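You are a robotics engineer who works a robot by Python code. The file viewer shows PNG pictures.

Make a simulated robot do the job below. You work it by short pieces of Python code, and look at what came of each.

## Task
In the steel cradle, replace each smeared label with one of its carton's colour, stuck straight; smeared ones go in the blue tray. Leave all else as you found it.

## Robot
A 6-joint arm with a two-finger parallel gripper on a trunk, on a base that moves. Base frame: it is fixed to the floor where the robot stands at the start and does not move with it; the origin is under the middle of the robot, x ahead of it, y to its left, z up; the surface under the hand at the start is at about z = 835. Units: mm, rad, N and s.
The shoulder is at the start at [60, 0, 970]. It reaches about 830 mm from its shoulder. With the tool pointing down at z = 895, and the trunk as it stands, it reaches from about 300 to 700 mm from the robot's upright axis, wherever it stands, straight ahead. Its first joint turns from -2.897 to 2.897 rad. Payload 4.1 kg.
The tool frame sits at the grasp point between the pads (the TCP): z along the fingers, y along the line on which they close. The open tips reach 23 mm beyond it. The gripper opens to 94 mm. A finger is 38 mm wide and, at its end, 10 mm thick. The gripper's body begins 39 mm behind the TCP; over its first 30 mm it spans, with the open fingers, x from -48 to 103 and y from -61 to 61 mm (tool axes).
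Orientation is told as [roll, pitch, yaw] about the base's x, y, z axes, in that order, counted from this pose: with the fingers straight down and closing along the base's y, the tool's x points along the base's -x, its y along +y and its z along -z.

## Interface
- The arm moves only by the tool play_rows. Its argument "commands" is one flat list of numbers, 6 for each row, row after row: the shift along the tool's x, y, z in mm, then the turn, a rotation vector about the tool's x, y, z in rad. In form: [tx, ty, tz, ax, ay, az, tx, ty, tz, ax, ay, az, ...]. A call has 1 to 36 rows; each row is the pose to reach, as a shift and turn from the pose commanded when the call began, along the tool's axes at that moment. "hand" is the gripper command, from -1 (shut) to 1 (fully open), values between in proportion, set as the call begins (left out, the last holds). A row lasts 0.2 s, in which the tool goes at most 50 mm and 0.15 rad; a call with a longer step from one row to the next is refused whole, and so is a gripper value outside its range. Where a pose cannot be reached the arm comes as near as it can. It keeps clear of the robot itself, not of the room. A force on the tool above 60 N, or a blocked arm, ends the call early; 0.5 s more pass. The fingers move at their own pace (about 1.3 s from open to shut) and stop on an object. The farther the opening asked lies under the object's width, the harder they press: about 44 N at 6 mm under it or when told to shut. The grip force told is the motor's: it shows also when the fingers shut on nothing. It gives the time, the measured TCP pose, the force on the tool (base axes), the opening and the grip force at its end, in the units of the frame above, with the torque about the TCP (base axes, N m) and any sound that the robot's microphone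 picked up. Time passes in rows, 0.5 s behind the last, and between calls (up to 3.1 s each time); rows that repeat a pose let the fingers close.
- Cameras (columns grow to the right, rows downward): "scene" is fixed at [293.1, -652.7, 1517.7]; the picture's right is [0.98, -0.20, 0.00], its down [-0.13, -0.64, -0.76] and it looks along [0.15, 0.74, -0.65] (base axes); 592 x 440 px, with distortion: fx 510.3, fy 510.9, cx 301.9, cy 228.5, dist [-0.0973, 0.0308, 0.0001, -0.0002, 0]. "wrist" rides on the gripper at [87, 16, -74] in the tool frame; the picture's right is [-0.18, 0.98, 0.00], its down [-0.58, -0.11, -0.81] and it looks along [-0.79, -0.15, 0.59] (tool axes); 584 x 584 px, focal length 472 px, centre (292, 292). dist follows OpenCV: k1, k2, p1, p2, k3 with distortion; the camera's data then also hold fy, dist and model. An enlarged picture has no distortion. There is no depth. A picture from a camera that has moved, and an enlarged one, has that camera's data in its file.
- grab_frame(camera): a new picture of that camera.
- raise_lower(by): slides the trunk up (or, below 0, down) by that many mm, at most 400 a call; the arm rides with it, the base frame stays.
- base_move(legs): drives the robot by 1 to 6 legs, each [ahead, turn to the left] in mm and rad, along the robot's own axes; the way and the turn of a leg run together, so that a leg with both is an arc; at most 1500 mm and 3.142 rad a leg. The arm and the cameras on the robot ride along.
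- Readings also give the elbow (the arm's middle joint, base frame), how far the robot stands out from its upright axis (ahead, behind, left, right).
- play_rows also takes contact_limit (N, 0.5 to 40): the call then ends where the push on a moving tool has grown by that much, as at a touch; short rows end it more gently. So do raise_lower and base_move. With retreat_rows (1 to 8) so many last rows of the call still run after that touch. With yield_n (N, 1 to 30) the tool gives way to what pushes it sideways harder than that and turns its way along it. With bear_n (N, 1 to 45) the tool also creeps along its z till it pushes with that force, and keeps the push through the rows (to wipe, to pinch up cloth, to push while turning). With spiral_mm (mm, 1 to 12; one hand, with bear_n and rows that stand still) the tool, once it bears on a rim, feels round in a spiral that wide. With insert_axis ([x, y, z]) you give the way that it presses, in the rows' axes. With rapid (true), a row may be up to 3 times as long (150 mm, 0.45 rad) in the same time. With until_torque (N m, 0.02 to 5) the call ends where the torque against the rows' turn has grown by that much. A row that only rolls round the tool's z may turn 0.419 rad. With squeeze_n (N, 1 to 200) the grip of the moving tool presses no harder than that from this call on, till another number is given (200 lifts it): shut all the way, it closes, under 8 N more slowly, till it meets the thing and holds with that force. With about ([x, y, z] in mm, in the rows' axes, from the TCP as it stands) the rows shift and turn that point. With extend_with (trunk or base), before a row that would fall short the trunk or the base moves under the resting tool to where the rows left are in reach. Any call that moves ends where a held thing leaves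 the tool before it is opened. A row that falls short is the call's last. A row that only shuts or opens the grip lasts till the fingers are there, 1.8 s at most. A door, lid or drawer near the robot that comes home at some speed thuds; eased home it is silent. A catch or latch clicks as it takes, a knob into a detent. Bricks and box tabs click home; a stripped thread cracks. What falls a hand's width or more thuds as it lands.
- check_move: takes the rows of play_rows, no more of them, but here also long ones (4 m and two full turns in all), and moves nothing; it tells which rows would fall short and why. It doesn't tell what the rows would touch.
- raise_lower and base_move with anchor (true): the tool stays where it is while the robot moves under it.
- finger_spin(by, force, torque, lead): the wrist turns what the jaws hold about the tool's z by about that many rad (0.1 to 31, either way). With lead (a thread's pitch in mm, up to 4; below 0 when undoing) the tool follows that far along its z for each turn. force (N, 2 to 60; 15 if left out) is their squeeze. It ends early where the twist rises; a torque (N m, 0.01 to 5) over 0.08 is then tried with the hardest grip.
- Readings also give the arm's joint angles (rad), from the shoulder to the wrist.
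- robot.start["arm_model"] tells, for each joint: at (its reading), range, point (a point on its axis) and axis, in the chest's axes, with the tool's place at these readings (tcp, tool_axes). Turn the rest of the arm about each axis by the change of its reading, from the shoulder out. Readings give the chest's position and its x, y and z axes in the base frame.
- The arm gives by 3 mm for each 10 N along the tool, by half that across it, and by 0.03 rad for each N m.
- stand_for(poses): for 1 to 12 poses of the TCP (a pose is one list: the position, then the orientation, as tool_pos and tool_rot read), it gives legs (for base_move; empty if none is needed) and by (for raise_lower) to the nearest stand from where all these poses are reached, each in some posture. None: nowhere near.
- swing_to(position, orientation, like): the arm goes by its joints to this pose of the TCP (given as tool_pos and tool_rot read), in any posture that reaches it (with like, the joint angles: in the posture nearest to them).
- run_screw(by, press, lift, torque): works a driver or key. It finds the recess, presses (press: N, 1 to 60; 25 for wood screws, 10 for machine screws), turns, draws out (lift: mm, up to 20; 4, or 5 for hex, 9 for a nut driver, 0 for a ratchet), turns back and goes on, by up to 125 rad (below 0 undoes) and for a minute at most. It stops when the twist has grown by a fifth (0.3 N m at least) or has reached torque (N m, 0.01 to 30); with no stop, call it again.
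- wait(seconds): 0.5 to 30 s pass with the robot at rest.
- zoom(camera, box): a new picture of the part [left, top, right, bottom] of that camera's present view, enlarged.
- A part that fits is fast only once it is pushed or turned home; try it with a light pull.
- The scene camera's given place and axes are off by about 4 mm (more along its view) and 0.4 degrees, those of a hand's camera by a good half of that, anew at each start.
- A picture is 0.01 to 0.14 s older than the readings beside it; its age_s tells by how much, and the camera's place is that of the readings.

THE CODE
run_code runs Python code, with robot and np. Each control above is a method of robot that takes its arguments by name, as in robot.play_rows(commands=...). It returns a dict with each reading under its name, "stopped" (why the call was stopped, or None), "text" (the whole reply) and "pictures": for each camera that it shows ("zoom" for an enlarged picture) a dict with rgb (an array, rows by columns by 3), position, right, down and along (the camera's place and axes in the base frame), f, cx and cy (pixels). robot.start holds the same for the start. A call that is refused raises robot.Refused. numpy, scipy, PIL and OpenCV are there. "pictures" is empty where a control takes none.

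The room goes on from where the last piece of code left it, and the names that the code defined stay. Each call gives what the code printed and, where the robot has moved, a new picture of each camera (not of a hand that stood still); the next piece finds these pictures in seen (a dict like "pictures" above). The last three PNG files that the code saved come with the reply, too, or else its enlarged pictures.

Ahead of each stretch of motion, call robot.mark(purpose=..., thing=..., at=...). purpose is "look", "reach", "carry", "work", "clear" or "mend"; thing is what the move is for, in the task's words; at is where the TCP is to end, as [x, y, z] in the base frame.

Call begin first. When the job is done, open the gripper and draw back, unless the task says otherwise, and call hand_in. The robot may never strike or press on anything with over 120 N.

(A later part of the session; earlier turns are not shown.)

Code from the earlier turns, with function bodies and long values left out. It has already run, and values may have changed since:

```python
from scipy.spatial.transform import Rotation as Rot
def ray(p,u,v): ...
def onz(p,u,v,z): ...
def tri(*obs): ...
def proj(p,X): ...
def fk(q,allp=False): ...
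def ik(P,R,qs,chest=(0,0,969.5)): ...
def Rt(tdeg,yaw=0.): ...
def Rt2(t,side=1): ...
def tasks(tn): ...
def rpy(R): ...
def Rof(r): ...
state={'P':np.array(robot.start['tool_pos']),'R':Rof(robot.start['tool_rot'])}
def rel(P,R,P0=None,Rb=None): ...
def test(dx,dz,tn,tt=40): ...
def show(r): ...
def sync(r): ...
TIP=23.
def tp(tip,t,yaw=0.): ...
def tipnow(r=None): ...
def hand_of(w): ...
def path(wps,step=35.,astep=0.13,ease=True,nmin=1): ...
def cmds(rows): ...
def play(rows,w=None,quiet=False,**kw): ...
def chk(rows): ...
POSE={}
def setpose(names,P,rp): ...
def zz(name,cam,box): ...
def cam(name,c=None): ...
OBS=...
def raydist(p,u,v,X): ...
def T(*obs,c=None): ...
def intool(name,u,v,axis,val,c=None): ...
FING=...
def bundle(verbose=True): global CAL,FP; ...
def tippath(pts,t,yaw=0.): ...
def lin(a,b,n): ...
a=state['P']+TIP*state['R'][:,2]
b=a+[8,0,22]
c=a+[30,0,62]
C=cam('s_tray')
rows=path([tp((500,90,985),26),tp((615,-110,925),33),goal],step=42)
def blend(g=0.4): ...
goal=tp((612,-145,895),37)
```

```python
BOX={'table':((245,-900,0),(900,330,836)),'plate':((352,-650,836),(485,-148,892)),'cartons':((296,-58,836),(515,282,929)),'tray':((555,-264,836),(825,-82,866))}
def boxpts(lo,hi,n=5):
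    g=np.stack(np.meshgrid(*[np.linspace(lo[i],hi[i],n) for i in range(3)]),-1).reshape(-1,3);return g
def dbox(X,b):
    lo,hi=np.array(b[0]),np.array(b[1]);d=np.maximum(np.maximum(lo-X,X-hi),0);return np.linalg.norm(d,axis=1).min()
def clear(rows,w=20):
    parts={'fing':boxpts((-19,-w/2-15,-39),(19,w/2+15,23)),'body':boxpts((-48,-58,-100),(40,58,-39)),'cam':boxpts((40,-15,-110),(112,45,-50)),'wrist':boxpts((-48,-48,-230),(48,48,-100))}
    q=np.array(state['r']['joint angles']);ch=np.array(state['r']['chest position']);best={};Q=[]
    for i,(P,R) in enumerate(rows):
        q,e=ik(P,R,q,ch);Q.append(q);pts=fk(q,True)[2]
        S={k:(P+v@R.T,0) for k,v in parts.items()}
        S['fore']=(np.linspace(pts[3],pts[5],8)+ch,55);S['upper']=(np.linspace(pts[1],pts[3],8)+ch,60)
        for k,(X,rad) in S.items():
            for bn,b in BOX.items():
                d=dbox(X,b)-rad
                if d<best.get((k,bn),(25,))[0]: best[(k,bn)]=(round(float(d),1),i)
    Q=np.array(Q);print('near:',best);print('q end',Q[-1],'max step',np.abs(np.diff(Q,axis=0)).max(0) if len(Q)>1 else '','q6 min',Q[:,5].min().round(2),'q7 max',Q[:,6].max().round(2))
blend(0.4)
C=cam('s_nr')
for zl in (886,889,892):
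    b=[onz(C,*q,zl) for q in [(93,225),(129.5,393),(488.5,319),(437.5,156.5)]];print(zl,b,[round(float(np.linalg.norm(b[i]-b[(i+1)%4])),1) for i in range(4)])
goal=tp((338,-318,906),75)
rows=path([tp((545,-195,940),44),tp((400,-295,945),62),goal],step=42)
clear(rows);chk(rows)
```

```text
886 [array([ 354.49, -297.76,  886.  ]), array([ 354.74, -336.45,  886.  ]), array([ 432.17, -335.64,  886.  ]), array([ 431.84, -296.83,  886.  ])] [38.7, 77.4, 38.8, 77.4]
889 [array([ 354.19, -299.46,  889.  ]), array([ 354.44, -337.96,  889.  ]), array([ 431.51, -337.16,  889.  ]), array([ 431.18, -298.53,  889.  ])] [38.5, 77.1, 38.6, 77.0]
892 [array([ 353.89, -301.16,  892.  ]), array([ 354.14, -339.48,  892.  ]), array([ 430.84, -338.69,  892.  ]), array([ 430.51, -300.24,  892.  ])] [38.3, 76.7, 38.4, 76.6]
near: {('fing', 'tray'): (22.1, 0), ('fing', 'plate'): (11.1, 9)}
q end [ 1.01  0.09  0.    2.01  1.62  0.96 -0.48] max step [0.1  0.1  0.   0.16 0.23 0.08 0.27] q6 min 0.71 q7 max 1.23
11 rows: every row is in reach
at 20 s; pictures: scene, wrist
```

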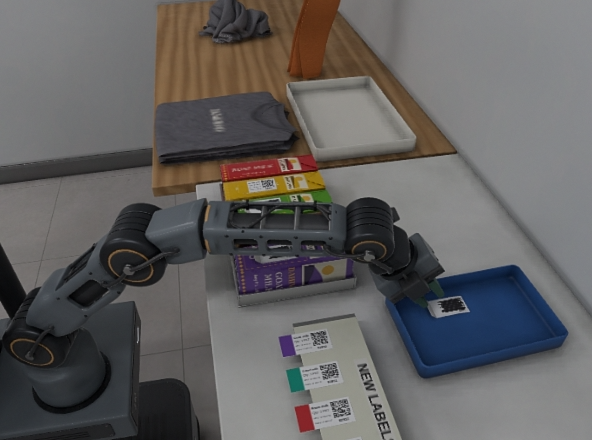

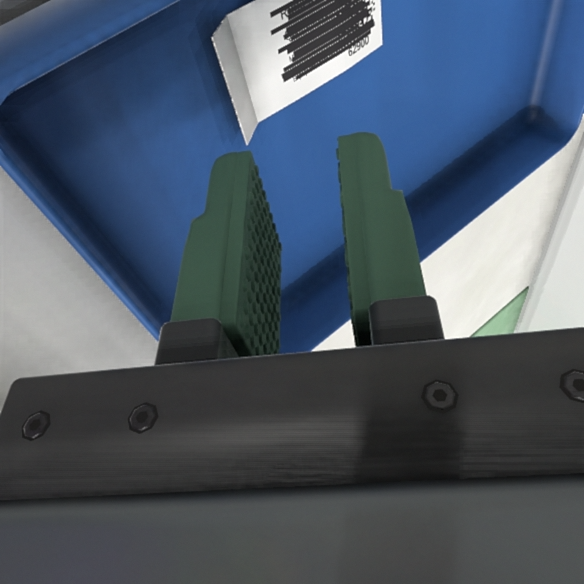

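```python
goal=tp((335,-321,907),75)
rows=path([tp((545,-195,945),44),tp((385,-303,950),64),goal],step=38)
clear(rows)
robot.mark(purpose='reach',thing='new red label',at=list(map(float,goal[0])))
if chk(rows): r=play(rows)
zz('w9','wrist',[200,0,584,384]);zz('s9','scene',[250,350,370,440])
```

```text
near: {('fing', 'tray'): (22.2, 0), ('fing', 'plate'): (15.9, 10)}
q end [ 1.03  0.1   0.    2.01  1.61  0.97 -0.47] max step [0.09 0.1  0.   0.15 0.19 0.07 0.23] q6 min 0.72 q7 max 1.23
12 rows: every row is in reach
t 23.4 pos [309.9, -318.2, 911.3] rot [1.315, 0.0, -1.575] F [-0.7, 0.2, 0.1] T [-0.03, -0.01, 0.0] open 20.0 ff 0.1 q [1.028, 0.091, 0.0, 2.023, 1.623, 0.974, -0.487] stop None
   | joints allow a turn about the tool's z of: [3.491, -2.443]
   tip [ 332.15 -318.29  905.48] dev [-2.88  2.8  -1.65] [-0.   -0.34 -0.24]
at 23 s; pictures: scene, wrist, 084_zoom.png, 085_zoom.png
```

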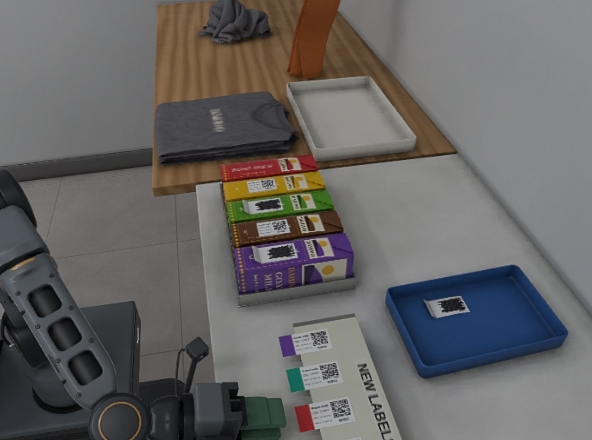

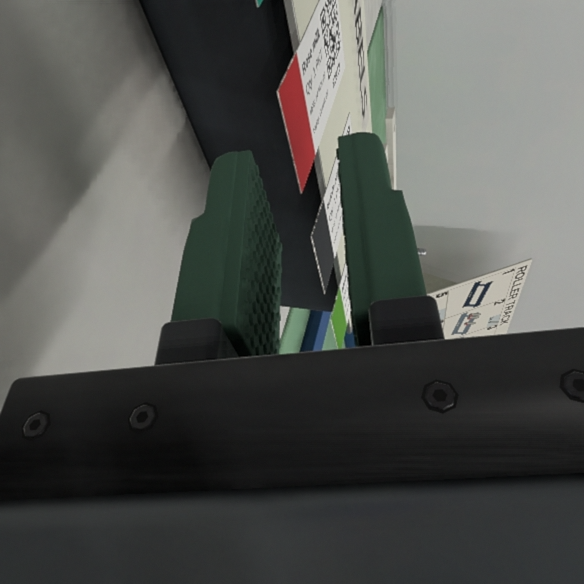

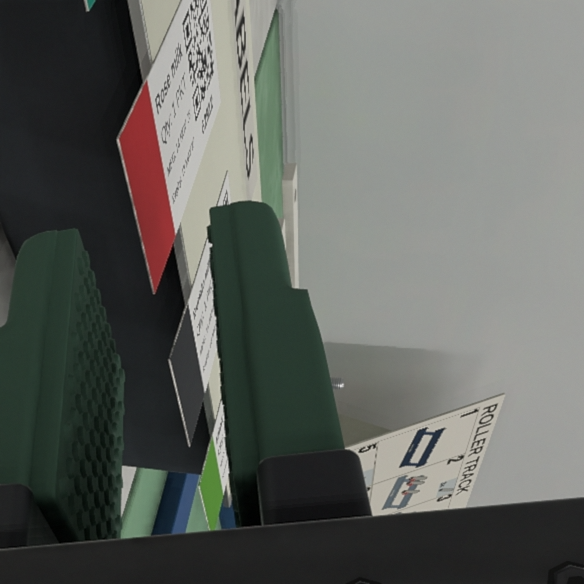

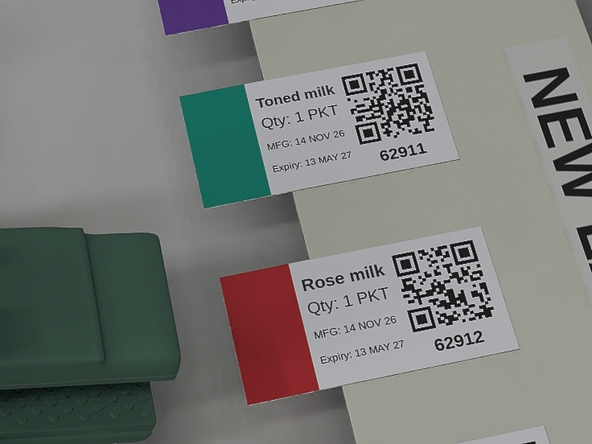

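```python
zz('w9b','wrist',[250,70,390,210]);zz('w9c','wrist',[270,220,400,350])
OBS['nrf']=[('s9',220,278),('w9',118,139)]
OBS['nrn']=[('s9',248,405),('w9',154,294)]
OBS['nrmf']=[('s9',289,264),('w9',146,80)]
OBS['nrmn']=[('s9',319,389),('w9',174,235)]
OBS['ntn']=[('s9',204,208),('w9',89,13)]
for k in ['nrf','nrn','nrmf','nrmn','ntn']: print(k,*T(*OBS[k]))
for u,v in [(158,234),(181,377),(156,426)]:
    print(intool('s9',u,v,2,22))
```

```text
nrf [ 354.62 -301.63  895.02] [1.5, 1.5]
nrn [ 354.96 -339.99  894.95] [1.25, 1.25]
nrmf [ 374.31 -301.5   895.27] [1.36, 1.36]
nrmn [ 374.56 -339.42  895.04] [1.19, 1.19]
ntn [ 354.04 -279.42  895.43] [1.41, 1.41]
[13.83 21.   22.  ]
[-26.04  18.07  22.  ]
[-24.27  -9.55  22.  ]
at 23 s; pictures: 087_zoom.png, 088_zoom.png
```

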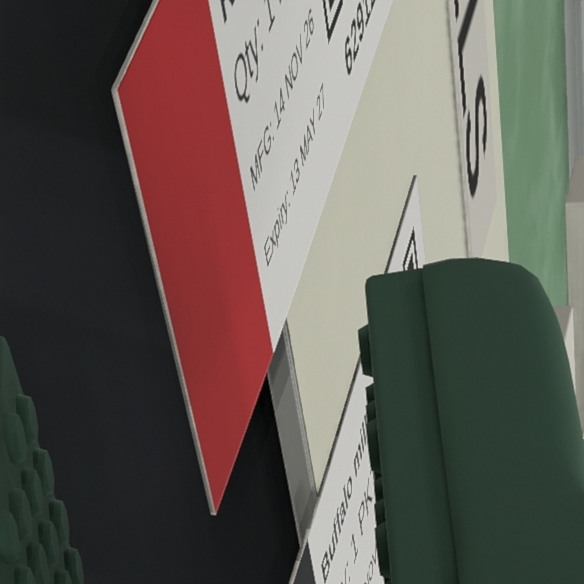

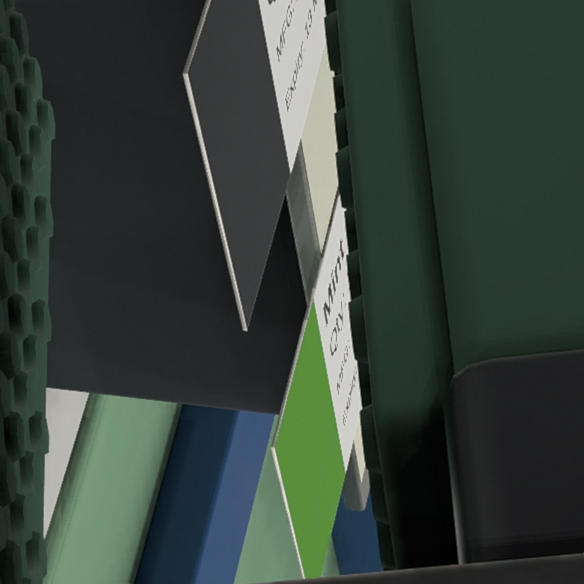

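```python
FING+=[('s9',-1,1,20,176,378),('s9',-1,-1,20,156,425)]
OBS['nrf']+=[('w9b',115,90)];OBS['nrn']+=[('w9b',214,514)]
bundle()
print('black',[onz(cam('w9c'),*q,895) for q in [(185,74),(246,330)]],'green',[onz(cam('w9c'),*q,895) for q in [(273,447),(313,298)]])
```

```text
CAL [-1.94 -1.13 -2.64 -0.21 -0.43 -0.07 -3.86 -1.35 -1.    0.07  0.12 -0.09] [18.35  0.96 22.07] fing [ 0.18 -0.09  0.07 -0.07 -0.09 -0.7  -0.03 -0.51  0.49  0.17  0.45 -0.05
  0.27  0.17  0.42 -0.23 -0.19  0.19 -0.07 -0.16]
rtf [333.92 263.53 927.38] [0.37, 0.52, 0.35]
rtn [334.09 225.55 927.74] [0.31, 0.78, 0.66]
rhf [343.99 263.73 919.77] [0.08, 0.08]
rhn [344.32 225.24 919.9 ] [0.09, 0.09]
ref [407.14 264.13 919.52] [0.18, 0.18]
ren [407.1  225.94 919.93] [0.27, 0.27]
rframe [315.71 270.4  917.48] [0.29, 0.29]
ysf [331.43 196.27 919.36] [0.48, 0.68, 0.45]
ymf [351.45 196.76 919.2 ] [0.35, 0.35]
yef [407.51 196.46 919.83] [0.05, 0.05]
yen [407.78 158.03 920.54] [0.05, 0.05]
yl1 [427.14 202.58 918.49] [0.15, 0.08, 0.14]
yl2 [427.5  154.14 918.38] [0.26, 0.22, 0.47]
yl3 [470.   153.68 916.9 ] [0.04, 0.04]
yl4 [469.91 202.53 917.08] [0.09, 0.09]
rl2 [427.47 220.92 918.17] [0.46, 0.46]
rl3 [469.35 221.08 917.11] [0.28, 0.28]
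rl4 [469.17 269.58 916.37] [0.32, 0.32]
gl1 [427.81 135.42 918.34] [0.04, 0.04]
gl2 [428.15  86.73 918.2 ] [0.22, 0.22]
gen [408.24  91.57 919.88] [0.01, 0.01]
gef [407.73 129.63 920.18] [0.25, 0.25]
nrf [ 353.15 -299.44  896.62] [0.18, 0.11, 0.07]
nrn [ 353.47 -337.05  896.42] [0.13, 0.05, 0.08]
nrmf [ 372.71 -299.4   896.81] [0.02, 0.02]
nrmn [ 372.89 -336.64  896.49] [0.03, 0.03]
ntn [ 352.63 -277.68  897.05] [0.03, 0.03]
black [array([ 356.59, -362.32,  895.  ]), array([ 356.71, -400.6 ,  895.  ])] green [array([ 356.55, -422.4 ,  895.  ]), array([ 377.32, -423.53,  895.  ])]
at 23 s; pictures: none, as the robot has not moved
```

```python
blend(0.85)
goal=tp((364.8,-318.2,900.5),75)
robot.mark(purpose='reach',thing='new red label',at=list(map(float,goal[0])))
rows=[tp(p,75) for p in [(338,-318.2,903.5),(348,-318.2,901.5),(357,-318.2,900.7),(362.5,-318.2,900.5)]]+[goal]
clear(rows)
r=play(rows)
zz('w10','wrist',[220,80,400,260]);zz('s10','scene',[250,350,370,440])
```

```text
near: {('fing', 'plate'): (0.0, 2), ('body', 'table'): (24.5, 3)}
q end [ 0.96  0.15  0.    1.97  1.65  0.91 -0.49] max step [0.02 0.02 0.   0.02 0.01 0.02 0.  ] q6 min 0.91 q7 max -0.48
t 24.8 pos [343.7, -319.0, 907.0] rot [1.304, 0.002, -1.566] F [-0.4, 0.4, 0.4] T [0.04, 0.02, -0.01] open 20.0 ff 0.0 q [0.955, 0.155, 0.0, 1.95, 1.642, 0.915, -0.473] stop None
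   | joints allow a turn about the tool's z of: [3.491, -2.443]
   tip [ 365.89 -318.88  900.94] dev [ 1.12 -0.8   0.55] [0.11 0.29 0.28]
at 25 s; pictures: scene, wrist, 090_zoom.png, 091_zoom.png
```

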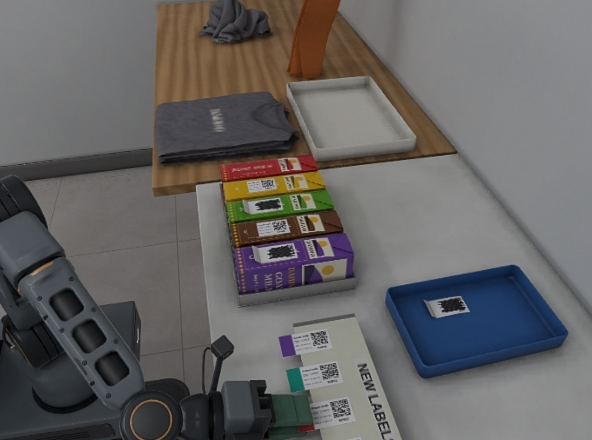

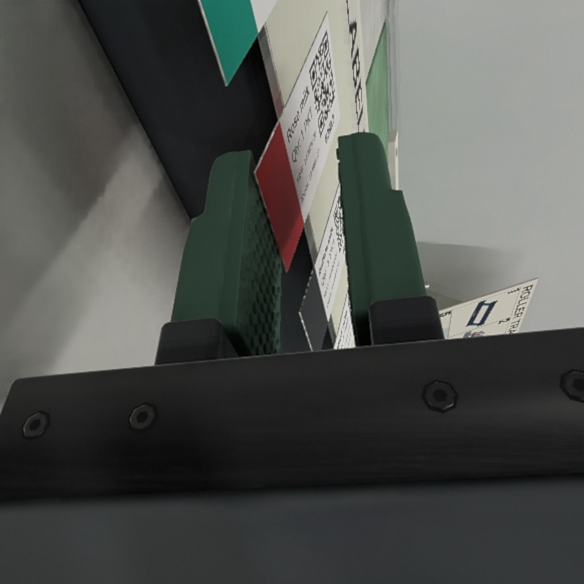

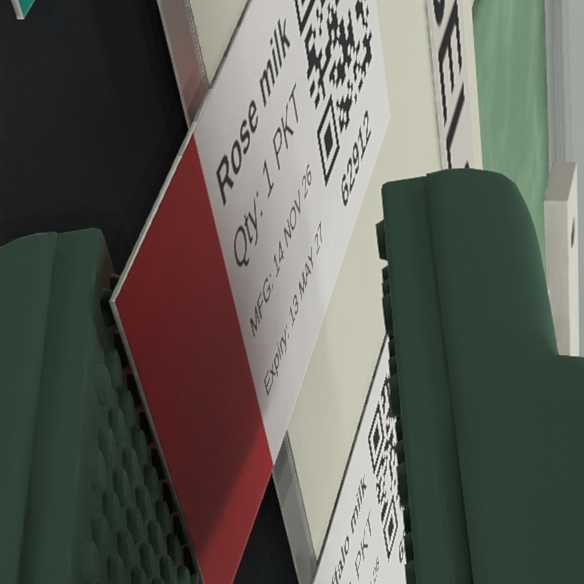

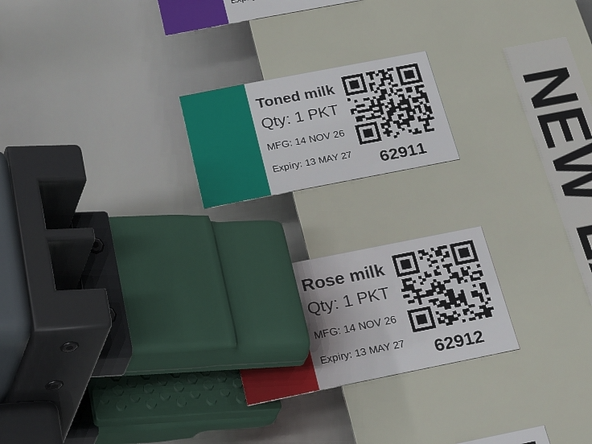

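```python
goal=(state['P']+[0,0,2.0],state['R'])
robot.mark(purpose='work',thing='pinch the new red label',at=list(map(float,goal[0])))
r=play([goal]*4,w=0)
zz('w11','wrist',[200,0,440,240]);zz('s11','scene',[250,350,370,440])
```

```text
t 25.6 pos [344.8, -318.9, 909.3] rot [1.304, 0.002, -1.566] F [0.0, 0.3, 0.2] T [-0.04, 0.02, 0.0] open 0.1 ff 41.3 q [0.953, 0.15, 0.0, 1.95, 1.639, 0.913, -0.466] stop None
   | mean force: [0.09, 0.07, 0.07]
   | joints allow a turn about the tool's z of: [3.491, -2.443]
   tip [ 366.99 -318.78  903.24] dev [ 2.22 -0.7   0.85] [0.11 0.29 0.28]
at 26 s; pictures: scene, wrist, 094_zoom.png, 095_zoom.png
```

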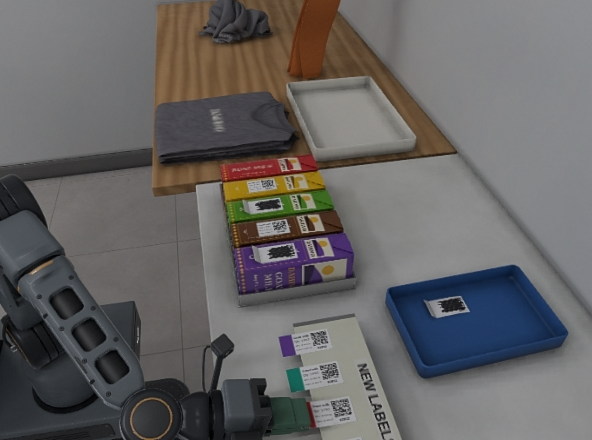

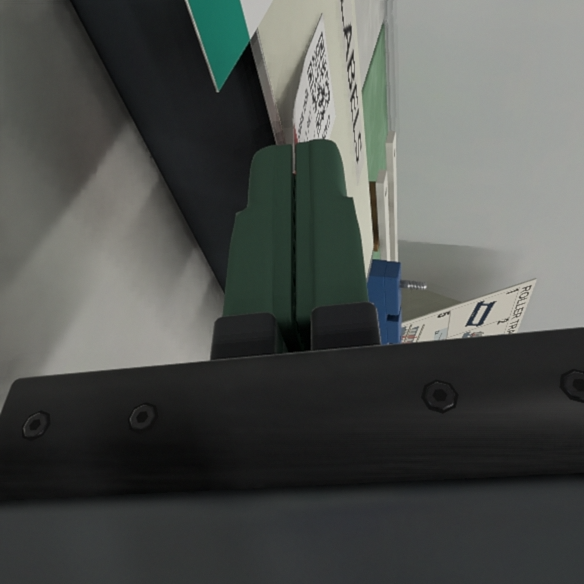

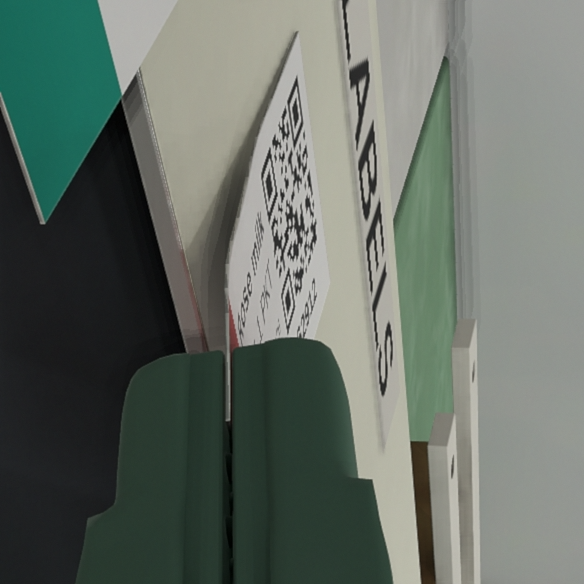

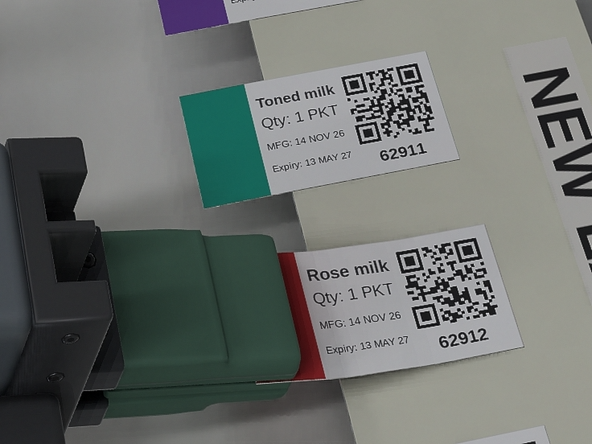

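```python
blend(0.5)
a=state['P']+TIP*state['R'][:,2]
goal=tp(a+[6,0,42],72)
robot.mark(purpose='work',thing='peel the new red label off its backing',at=list(map(float,goal[0])))
rows=[tp(a+[0.5,0,4],75),tp(a+[1.5,0,12],74.5),tp(a+[3,0,22],74),tp(a+[4.5,0,32],73),goal]
r=play(rows,contact_limit=10)
zz('w12','wrist',[180,0,420,240]);zz('s12','scene',[250,330,370,420])
```

```text
t 27.7 pos [349.8, -318.3, 952.1] rot [1.26, 0.001, -1.574] F [0.2, 0.5, 0.4] T [0.02, -0.03, -0.02] open 0.1 ff 41.4 q [0.934, 0.106, 0.0, 1.845, 1.475, 0.874, -0.239] stop None
   | joints allow a turn about the tool's z of: [3.142, -2.793]
   tip [ 371.7  -318.36  945.07] dev [-0.22  0.19  0.12] [ 0.06 -0.19 -0.18]
at 28 s; pictures: scene, wrist, 098_zoom.png, 099_zoom.png
```

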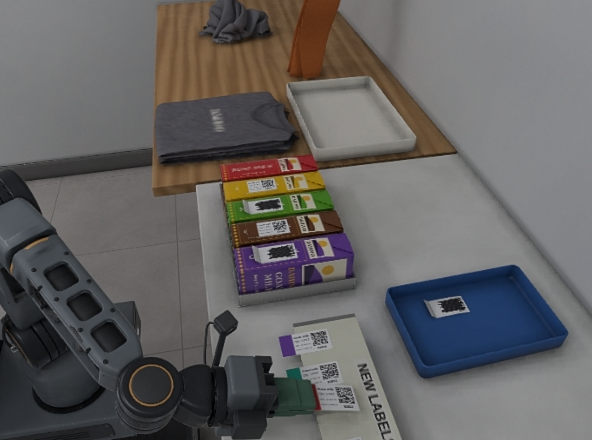

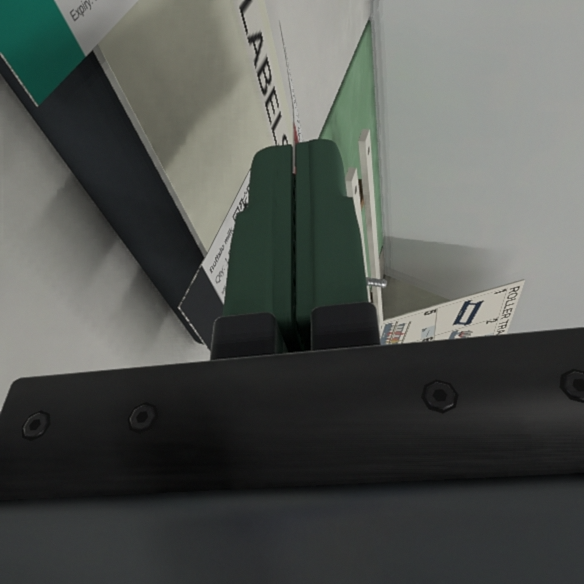

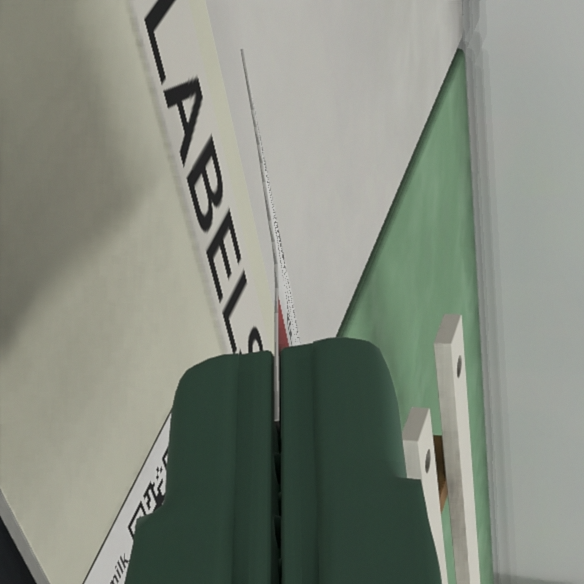

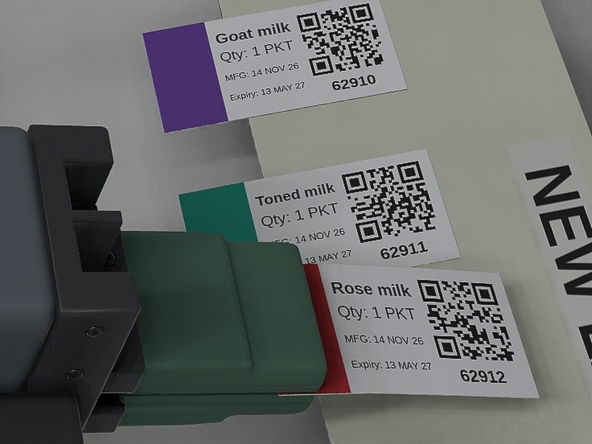

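```python
P,R=POSE['w12']
X,e=T(('w12',242,50),('s12',498,272));print('far corner +y',X,e,R.T@(X-P))
print([intool('w12',u,v,0,19.3) for u,v in [(276,420),(277,296),(274,250),(260,160),(242,50)]])
print([intool('s12',u,v,0,-18.7) for u,v in [(279,395),(350,393),(400,392),(460,394),(539,398)]])
print('w11',[intool('w11',u,v,0,19.3) for u,v in [(227,420),(226,270),(232,220),(256,140),(297,32)]])
blend(0.4)
for t in (52,55,58):
    goal=tp((352,245,975),t)
    rows=path([tp((368,-200,995),66),tp((360,0,1000),t+2),goal],step=42)
    print(t);clear(rows,0);chk(rows+[tp((345,245,933),t),tp((325,245,945),t)])
```

```text
far corner +y [ 431.74 -297.82  921.88] [0.46, 0.46] [20.71 -3.75 87.2 ]
[array([19.3 ,  1.17, 13.86]), array([19.3 ,  1.18, 33.76]), array([19.3 ,  0.81, 42.38]), array([19.3 , -1.02, 61.9 ]), array([19.3 , -3.9 , 91.35])]
[array([-18.7 ,   0.81,  12.01]), array([-18.7 ,   1.26,  31.26]), array([-18.7 ,   1.39,  45.13]), array([-18.7 ,   0.05,  62.64]), array([-18.7 ,  -2.42,  86.55])]
w11 [array([19.3 ,  1.45, 11.73]), array([19.3 ,  1.24, 36.37]), array([19.3 ,  1.89, 45.87]), array([19.3 ,  4.82, 62.33]), array([19.3 , 10.65, 88.16])]
52
near: {}
q end [-0.78 -0.08  0.    1.78 -0.8   0.89  2.7 ] max step [0.16 0.1  0.   0.05 0.28 0.06 0.33] q6 min 0.55 q7 max 2.7
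18 rows: every row is in reach
55
near: {}
q end [-0.8  -0.1   0.    1.82 -0.88  0.86  2.77] max step [0.17 0.1  0.   0.05 0.3  0.07 0.35] q6 min 0.5 q7 max 2.77
18 rows: every row is in reach
58
near: {}
q end [-0.81 -0.11  0.    1.86 -0.97  0.83  2.86] max step [0.17 0.1  0.   0.05 0.35 0.08 0.4 ] q6 min 0.44 q7 max 2.86
18 rows: every row is in reach
at 28 s; pictures: scene, wrist
```

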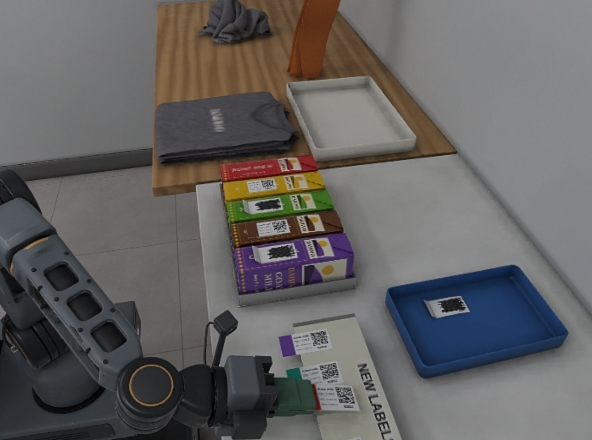

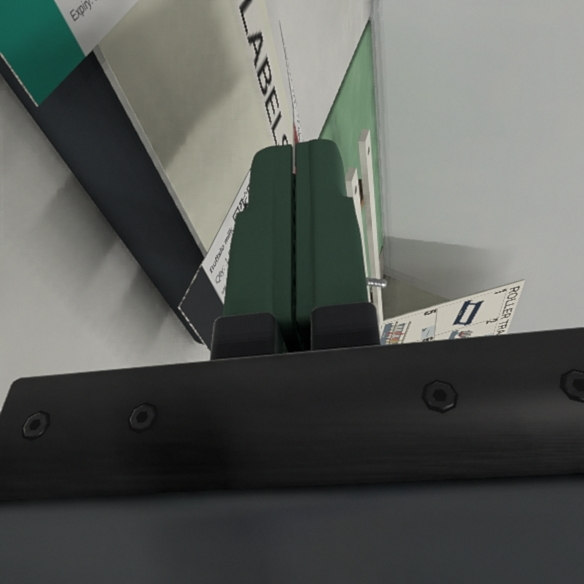

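```python
t=58
goal=tp((355,245,967),t,0.2)
rows=path([tp((368,-200,995),66),tp((360,0,1000),t+2),tp((356,190,990),t),goal],step=38)
clear(rows,0)
robot.mark(purpose='carry',thing='new red label to the red carton',at=list(map(float,goal[0])))
if chk(rows): r=play(rows)
zz('w13','wrist',[60,0,460,400]);zz('s13','scene',[200,120,320,210])
```

```text
near: {}
q end [-0.8  -0.1   0.    1.88 -0.99  0.81  2.87] max step [0.15 0.09 0.   0.05 0.31 0.07 0.36] q6 min 0.44 q7 max 2.87
18 rows: every row is in reach
t 31.8 pos [337.4, 244.1, 979.1] rot [1.013, 0.001, -1.568] F [-0.9, -0.4, 0.5] T [0.02, 0.03, -0.01] open 0.1 ff 41.3 q [-0.792, -0.098, 0.0, 1.874, -0.99, 0.805, 2.875] stop None
   | joints allow a turn about the tool's z of: [0.0, -5.76]
   tip [356.91 244.17 966.93] dev [ 1.9  -0.83 -0.09] [ 0.06 -0.04 -0.04]
at 32 s; pictures: scene, wrist, 107_zoom.png, 108_zoom.png
```

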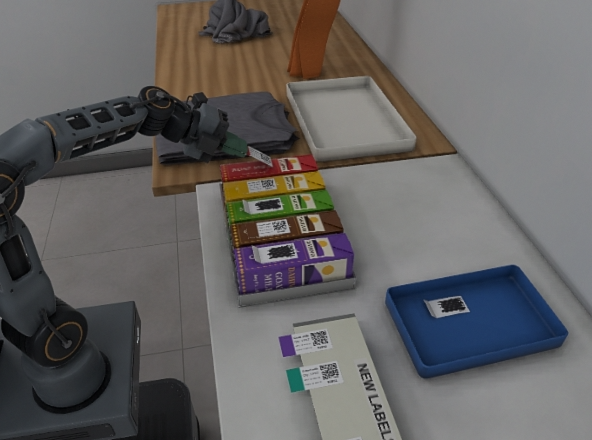

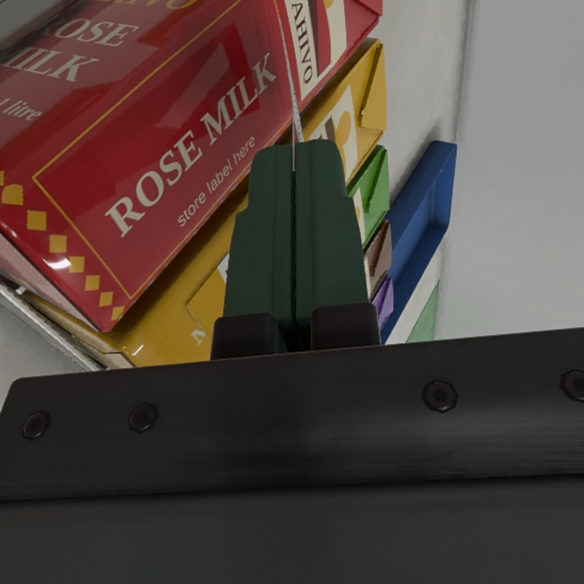

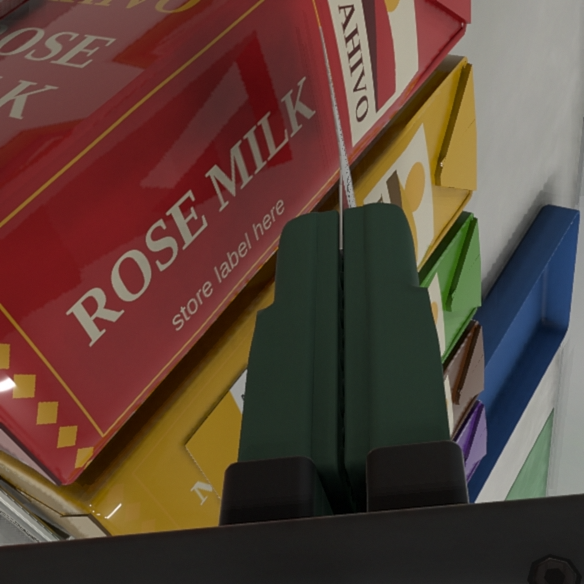

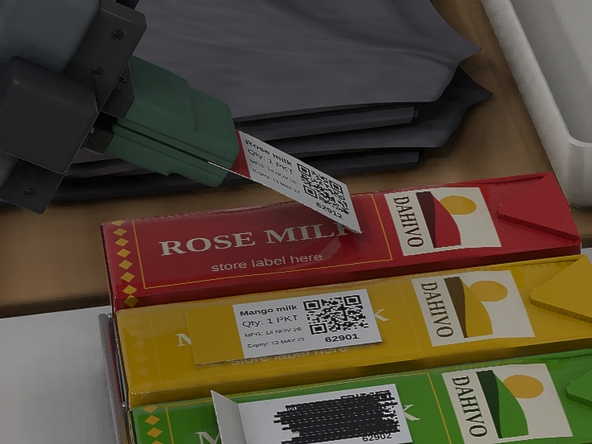

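```python
zz('s13b','scene',[225,140,295,192]);zz('w13b','wrist',[220,0,360,140])
C=cam('s13')
print('frame',[onz(C,*q,918) for q in [(132,222),(143,289),(393,259),(373,195)]])
C=cam('w13')
print('frame w',[onz(C,*q,917.7) for q in [(103,436)]])
P,R=POSE['s13']
print([intool('s13',u,v,0,-18.7) for u,v in [(207,162),(249,178),(361,233)]],intool('s13',347,184,0,19.3))
```

```text
frame [array([316.31, 268.91, 918.  ]), array([316.24, 217.65, 918.  ]), array([422.27, 218.78, 918.  ]), array([422.01, 269.36, 918.  ])]
frame w [array([318.2 , 218.52, 917.7 ])]
[array([-18.7 ,  -1.14,  13.01]), array([-18.7 ,  -0.66,  32.27]), array([-18.7 ,  -4.69,  88.43])] [19.3  -4.25 88.26]
at 32 s; pictures: 110_zoom.png, 111_zoom.png
```

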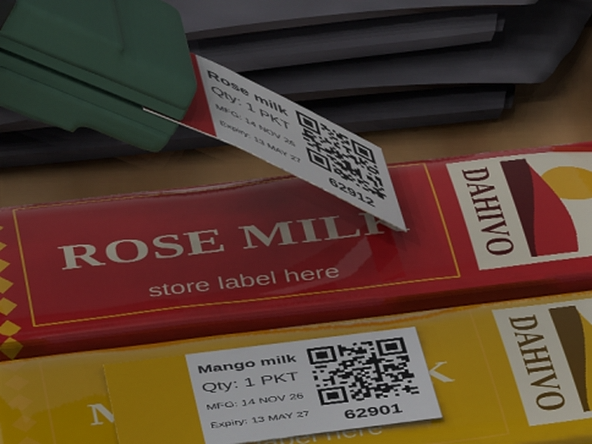

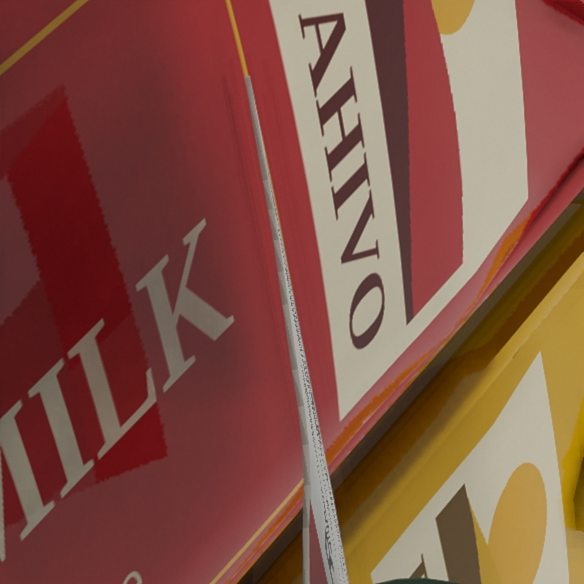

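```python
blend(0.7)
def laypath(xend,y,zs,t,yaw):
    s,c=np.sin(np.radians(90-t)),np.cos(np.radians(90-t))
    x0=xend-(65.2*c-4*s);z0=zs+65.2*s+4*c
    x1=xend-42.4-22.8*c;z1=zs+22.8*s+0.5
    pts=[(x0,z0+4),(x0,z0)]+[(x0+(x1-x0)*fx,z0+(z1-z0)*fz) for fx,fz in [(0.3,0.15),(0.55,0.32),(0.74,0.5),(0.87,0.66),(0.95,0.8),(0.99,0.9),(1,0.96),(1,1)]]
    return [tp((x,y,z),t,yaw) for x,z in pts]
rows=laypath(407.3,244.4,919.3,58,0.2)
print([P+TIP*R[:,2] for P,R in rows])
robot.mark(purpose='carry',thing='new red label onto the red carton',at=list(map(float,rows[-1][0])))
r=play(rows,contact_limit=2.5)
zz('w14','wrist',[200,0,440,240]);zz('s14','scene',[215,135,295,195])
```

```text
[array([354.13, 244.4 , 961.24]), array([354.13, 244.4 , 957.24]), array([351.56, 244.4 , 953.44]), array([349.42, 244.4 , 949.13]), array([347.79, 244.4 , 944.56]), array([346.68, 244.4 , 940.5 ]), array([345.99, 244.4 , 936.95]), array([345.65, 244.4 , 934.42]), array([345.56, 244.4 , 932.9 ]), array([345.56, 244.4 , 931.88])]
t 34.4 pos [327.5, 245.6, 944.9] rot [1.015, 0.003, -1.567] F [-2.0, 0.4, 0.3] T [0.0, 0.02, 0.03] open 0.1 ff 41.2 q [-0.817, -0.105, 0.0, 1.979, -1.08, 0.773, 3.012] stop stopped in row 10: the force on the tool changed by as much as was asked; the commanded pose now lies on the row's line, as far along as the tool got
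   | joints allow a turn about the tool's z of: [0.0, -5.934]
   | stopped in row 10: the force on the tool changed by as much as was asked; the commanded pose now lies on the row's line, as far along as the tool got
   tip [347.04 245.71 932.76] dev [0. 0. 0.] [0. 0. 0.]
at 34 s; pictures: scene, wrist, 113_zoom.png, 114_zoom.png
```

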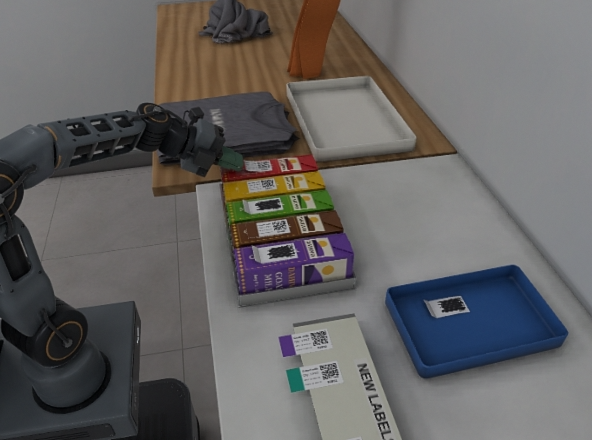

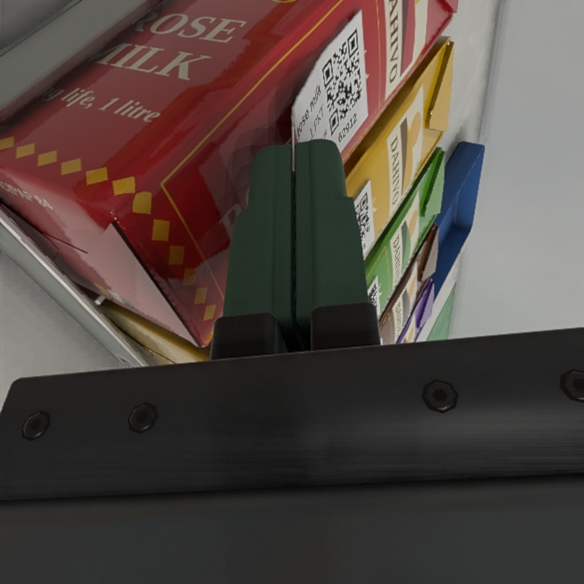

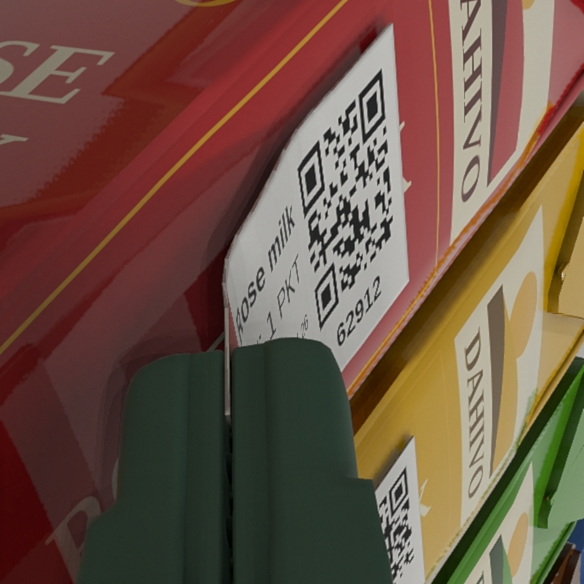

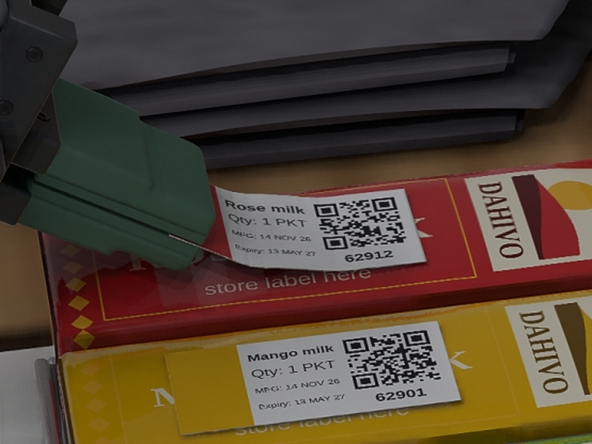

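```python
print('end far',T(('w14',392,23),('s14',403,188)),'end near',T(('w14',409,280),('s14',427,262)))
Cw=cam('w14');Cs=cam('s14')
def ony(C,u,v,y):
    o,d=ray(C,u,v);return o+d*(y-o[1])/d[1]
print('far edge',[ony(Cw,*q,264.3) for q in [(226,414),(224,258),(234,238),(270,178),(305,120),(350,70),(392,23)]])
print('near edge',[ony(Cs,*q,226.2) for q in [(168,235),(222,258),(250,267),(280,270),(310,268),(360,267),(427,262)]])
print(robot.wait(seconds=0.5)['text'].split('\n')[-3:]) if False else None
```

```text
end far (array([408.97, 265.3 , 920.76]), [1.12, 1.12]) end near (array([409.96, 227.16, 920.1 ]), [1.13, 1.13])
far edge [array([338.92, 264.3 , 940.21]), array([360.93, 264.3 , 926.11]), array([364.52, 264.3 , 925.18]), array([376.17, 264.3 , 922.92]), array([388.51, 264.3 , 920.55]), array([400.46, 264.3 , 920.28]), array([412.51, 264.3 , 919.96])]
near edge [array([337.22, 226.2 , 938.34]), array([351.55, 226.2 , 928.79]), array([359.14, 226.2 , 924.75]), array([367.47, 226.2 , 922.62]), array([375.93, 226.2 , 922.15]), array([390.05, 226.2 , 920.59]), array([409.15, 226.2 , 919.73])]
at 34 s; pictures: none, as the robot has not moved
```

```python
a=tipnow();y=a[1]
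rows=[tp(a,58,0.2)]*2+[tp((343,y,933.2),56.5,0.2),tp((336,y,933.6),54,0.2),tp((329,y,935),51,0.2),tp((325,y,940),47,0.2)]
robot.mark(purpose='clear',thing='new red label on the red carton',at=list(map(float,rows[-1][0])))
clear(rows,7)
if chk(rows): r=play(rows,w=7)
zz('w15','wrist',[200,0,440,240]);zz('s15','scene',[215,135,295,195])
```

```text
near: {('fing', 'cartons'): (0.0, 0), ('body', 'cartons'): (20.6, 0)}
q end [-0.82 -0.12  0.    1.88 -0.75  0.9   2.72] max step [0.01 0.01 0.   0.05 0.12 0.05 0.11] q6 min 0.78 q7 max 3.0
6 rows: every row is in reach
t 36.1 pos [306.4, 244.2, 956.3] rot [0.816, -0.005, -1.565] F [0.0, -0.2, -0.5] T [0.01, 0.01, 0.0] open 5.9 ff 0.1 q [-0.815, -0.122, 0.0, 1.881, -0.74, 0.901, 2.705] stop None
   | joints allow a turn about the tool's z of: [0.175, -5.585]
   tip [323.15 244.22 940.54] dev [-1.78 -1.45  0.61] [-0.29  0.25  0.13]
at 36 s; pictures: scene, wrist, 118_zoom.png, 119_zoom.png
```

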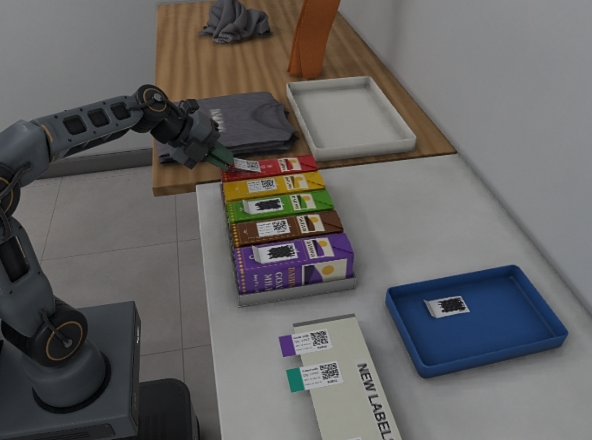

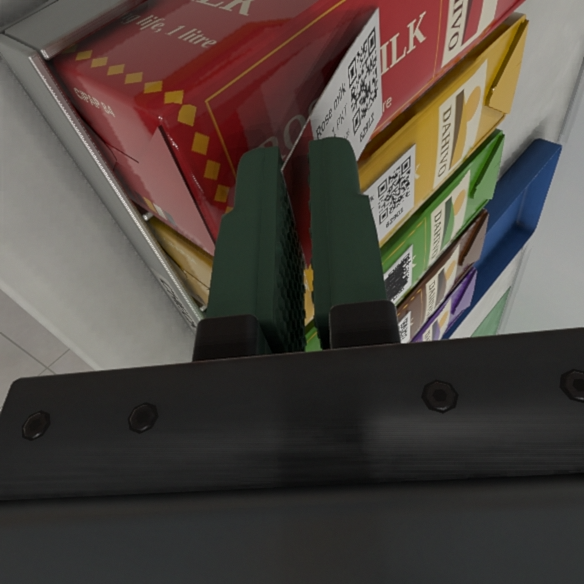

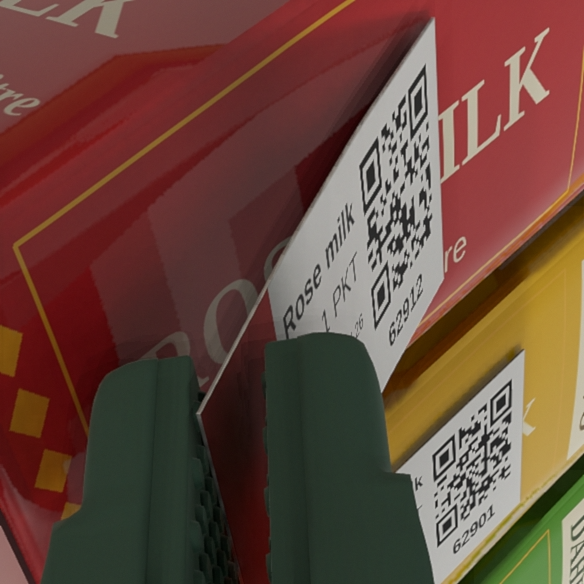

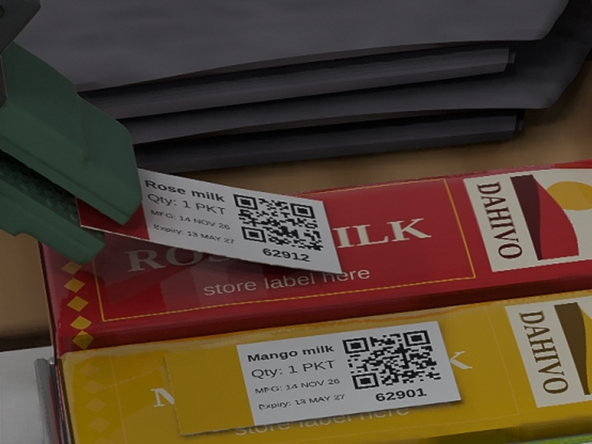

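```python
print('end far',T(('w15',433,17),('s15',323,201)),'end near',T(('w15',443,278),('s15',341,272)))
print('start near',[intool('s15',80,226,0,-18.7)],'start far',intool('w15',199,413,0,19.3), 'band',intool('w15',268,287,0,19.3))
print('finger corners',intool('w15',191,357,0,18.35),intool('w15',265,343,0,18.35))
zz('w15b','wrist',[255,120,335,200]);zz('s15b','scene',[215,145,265,182])
print(state['r']['text'])
```

```text
end far (array([384.7 , 263.11, 919.79]), [0.13, 0.13]) end near (array([384.57, 225.52, 920.15]), [0.07, 0.07])
start near [array([-18.7 ,  -3.6 ,  12.95])] start far [19.3  -1.72 10.85] band [19.3   5.19 29.06]
finger corners [18.35 -2.93 20.83] [18.35  4.6  21.2 ]
time: 36.1
tool_pos: [306.4, 244.2, 956.3]
tool_rot: [0.816, -0.005, -1.565]
wrist_force: [0.0, -0.2, -0.5]
torque: [0.01, 0.01, 0.0]
opening: 5.9
finger_force: 0.1
joint angles: [-0.815, -0.122, 0.0, 1.881, -0.74, 0.901, 2.705]
elbow: [-53.9, -1.5, 1105.1]
joints allow a turn about the tool's z of: [0.175, -5.585]
trunk travel left (down, up): [-221.0, 369.0]
robot x, y, heading: [-114.1, 2.1, -0.002]
stands out: [445.0, 255.0, 360.0, 268.0]
chest position: [-112.6, -0.5, 791.1]
chest axes: [[1.0, -0.0001, 0.0], [0.0001, 1.0, -0.0001], [0.0, 0.0001, 1.0]]
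at 36 s; pictures: 121_zoom.png, 122_zoom.png
```

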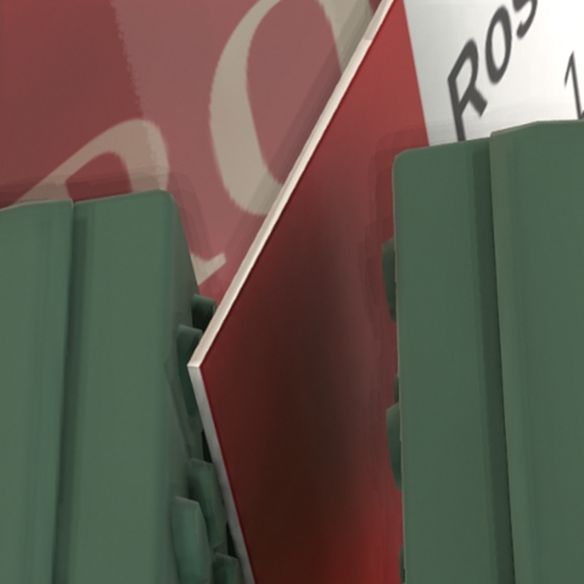

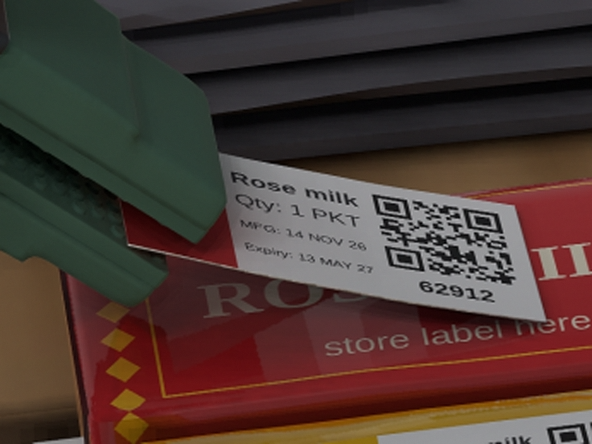

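```python
blend(0.7)
def cpose(cx,y,cz,t,w,depth_z=11.8,yaw=0.2):
    R=Rt(t,yaw);return np.array([cx,y,cz])-R@np.array([0,-w/2,depth_z]),R
goal=cpose(333.0,244.5,937,47,22)
rows=path([goal],step=6,ease=True)
robot.mark(purpose='mend',thing='new red label back to its place on the red carton',at=list(map(float,goal[0])))
print(len(rows),goal[0],state['P'])
r=play(rows,w=22)
zz('w16','wrist',[200,0,440,240]);zz('s16','scene',[215,135,295,195])
```

```text
7 [331.87 244.5  953.09] [306.93 244.64 956.12]
t 38.0 pos [332.5, 246.0, 952.4] rot [0.816, -0.005, -1.565] F [0.2, -0.1, 0.2] T [0.01, 0.0, -0.02] open 22.0 ff 0.0 q [-0.763, -0.061, 0.0, 1.831, -0.724, 0.86, 2.667] stop None
   | joints allow a turn about the tool's z of: [0.349, -5.585]
   tip [349.25 246.02 936.64] dev [ 0.63  1.5  -0.69] [-0.29  0.25  0.13]
at 38 s; pictures: scene, wrist, 124_zoom.png, 125_zoom.png
```

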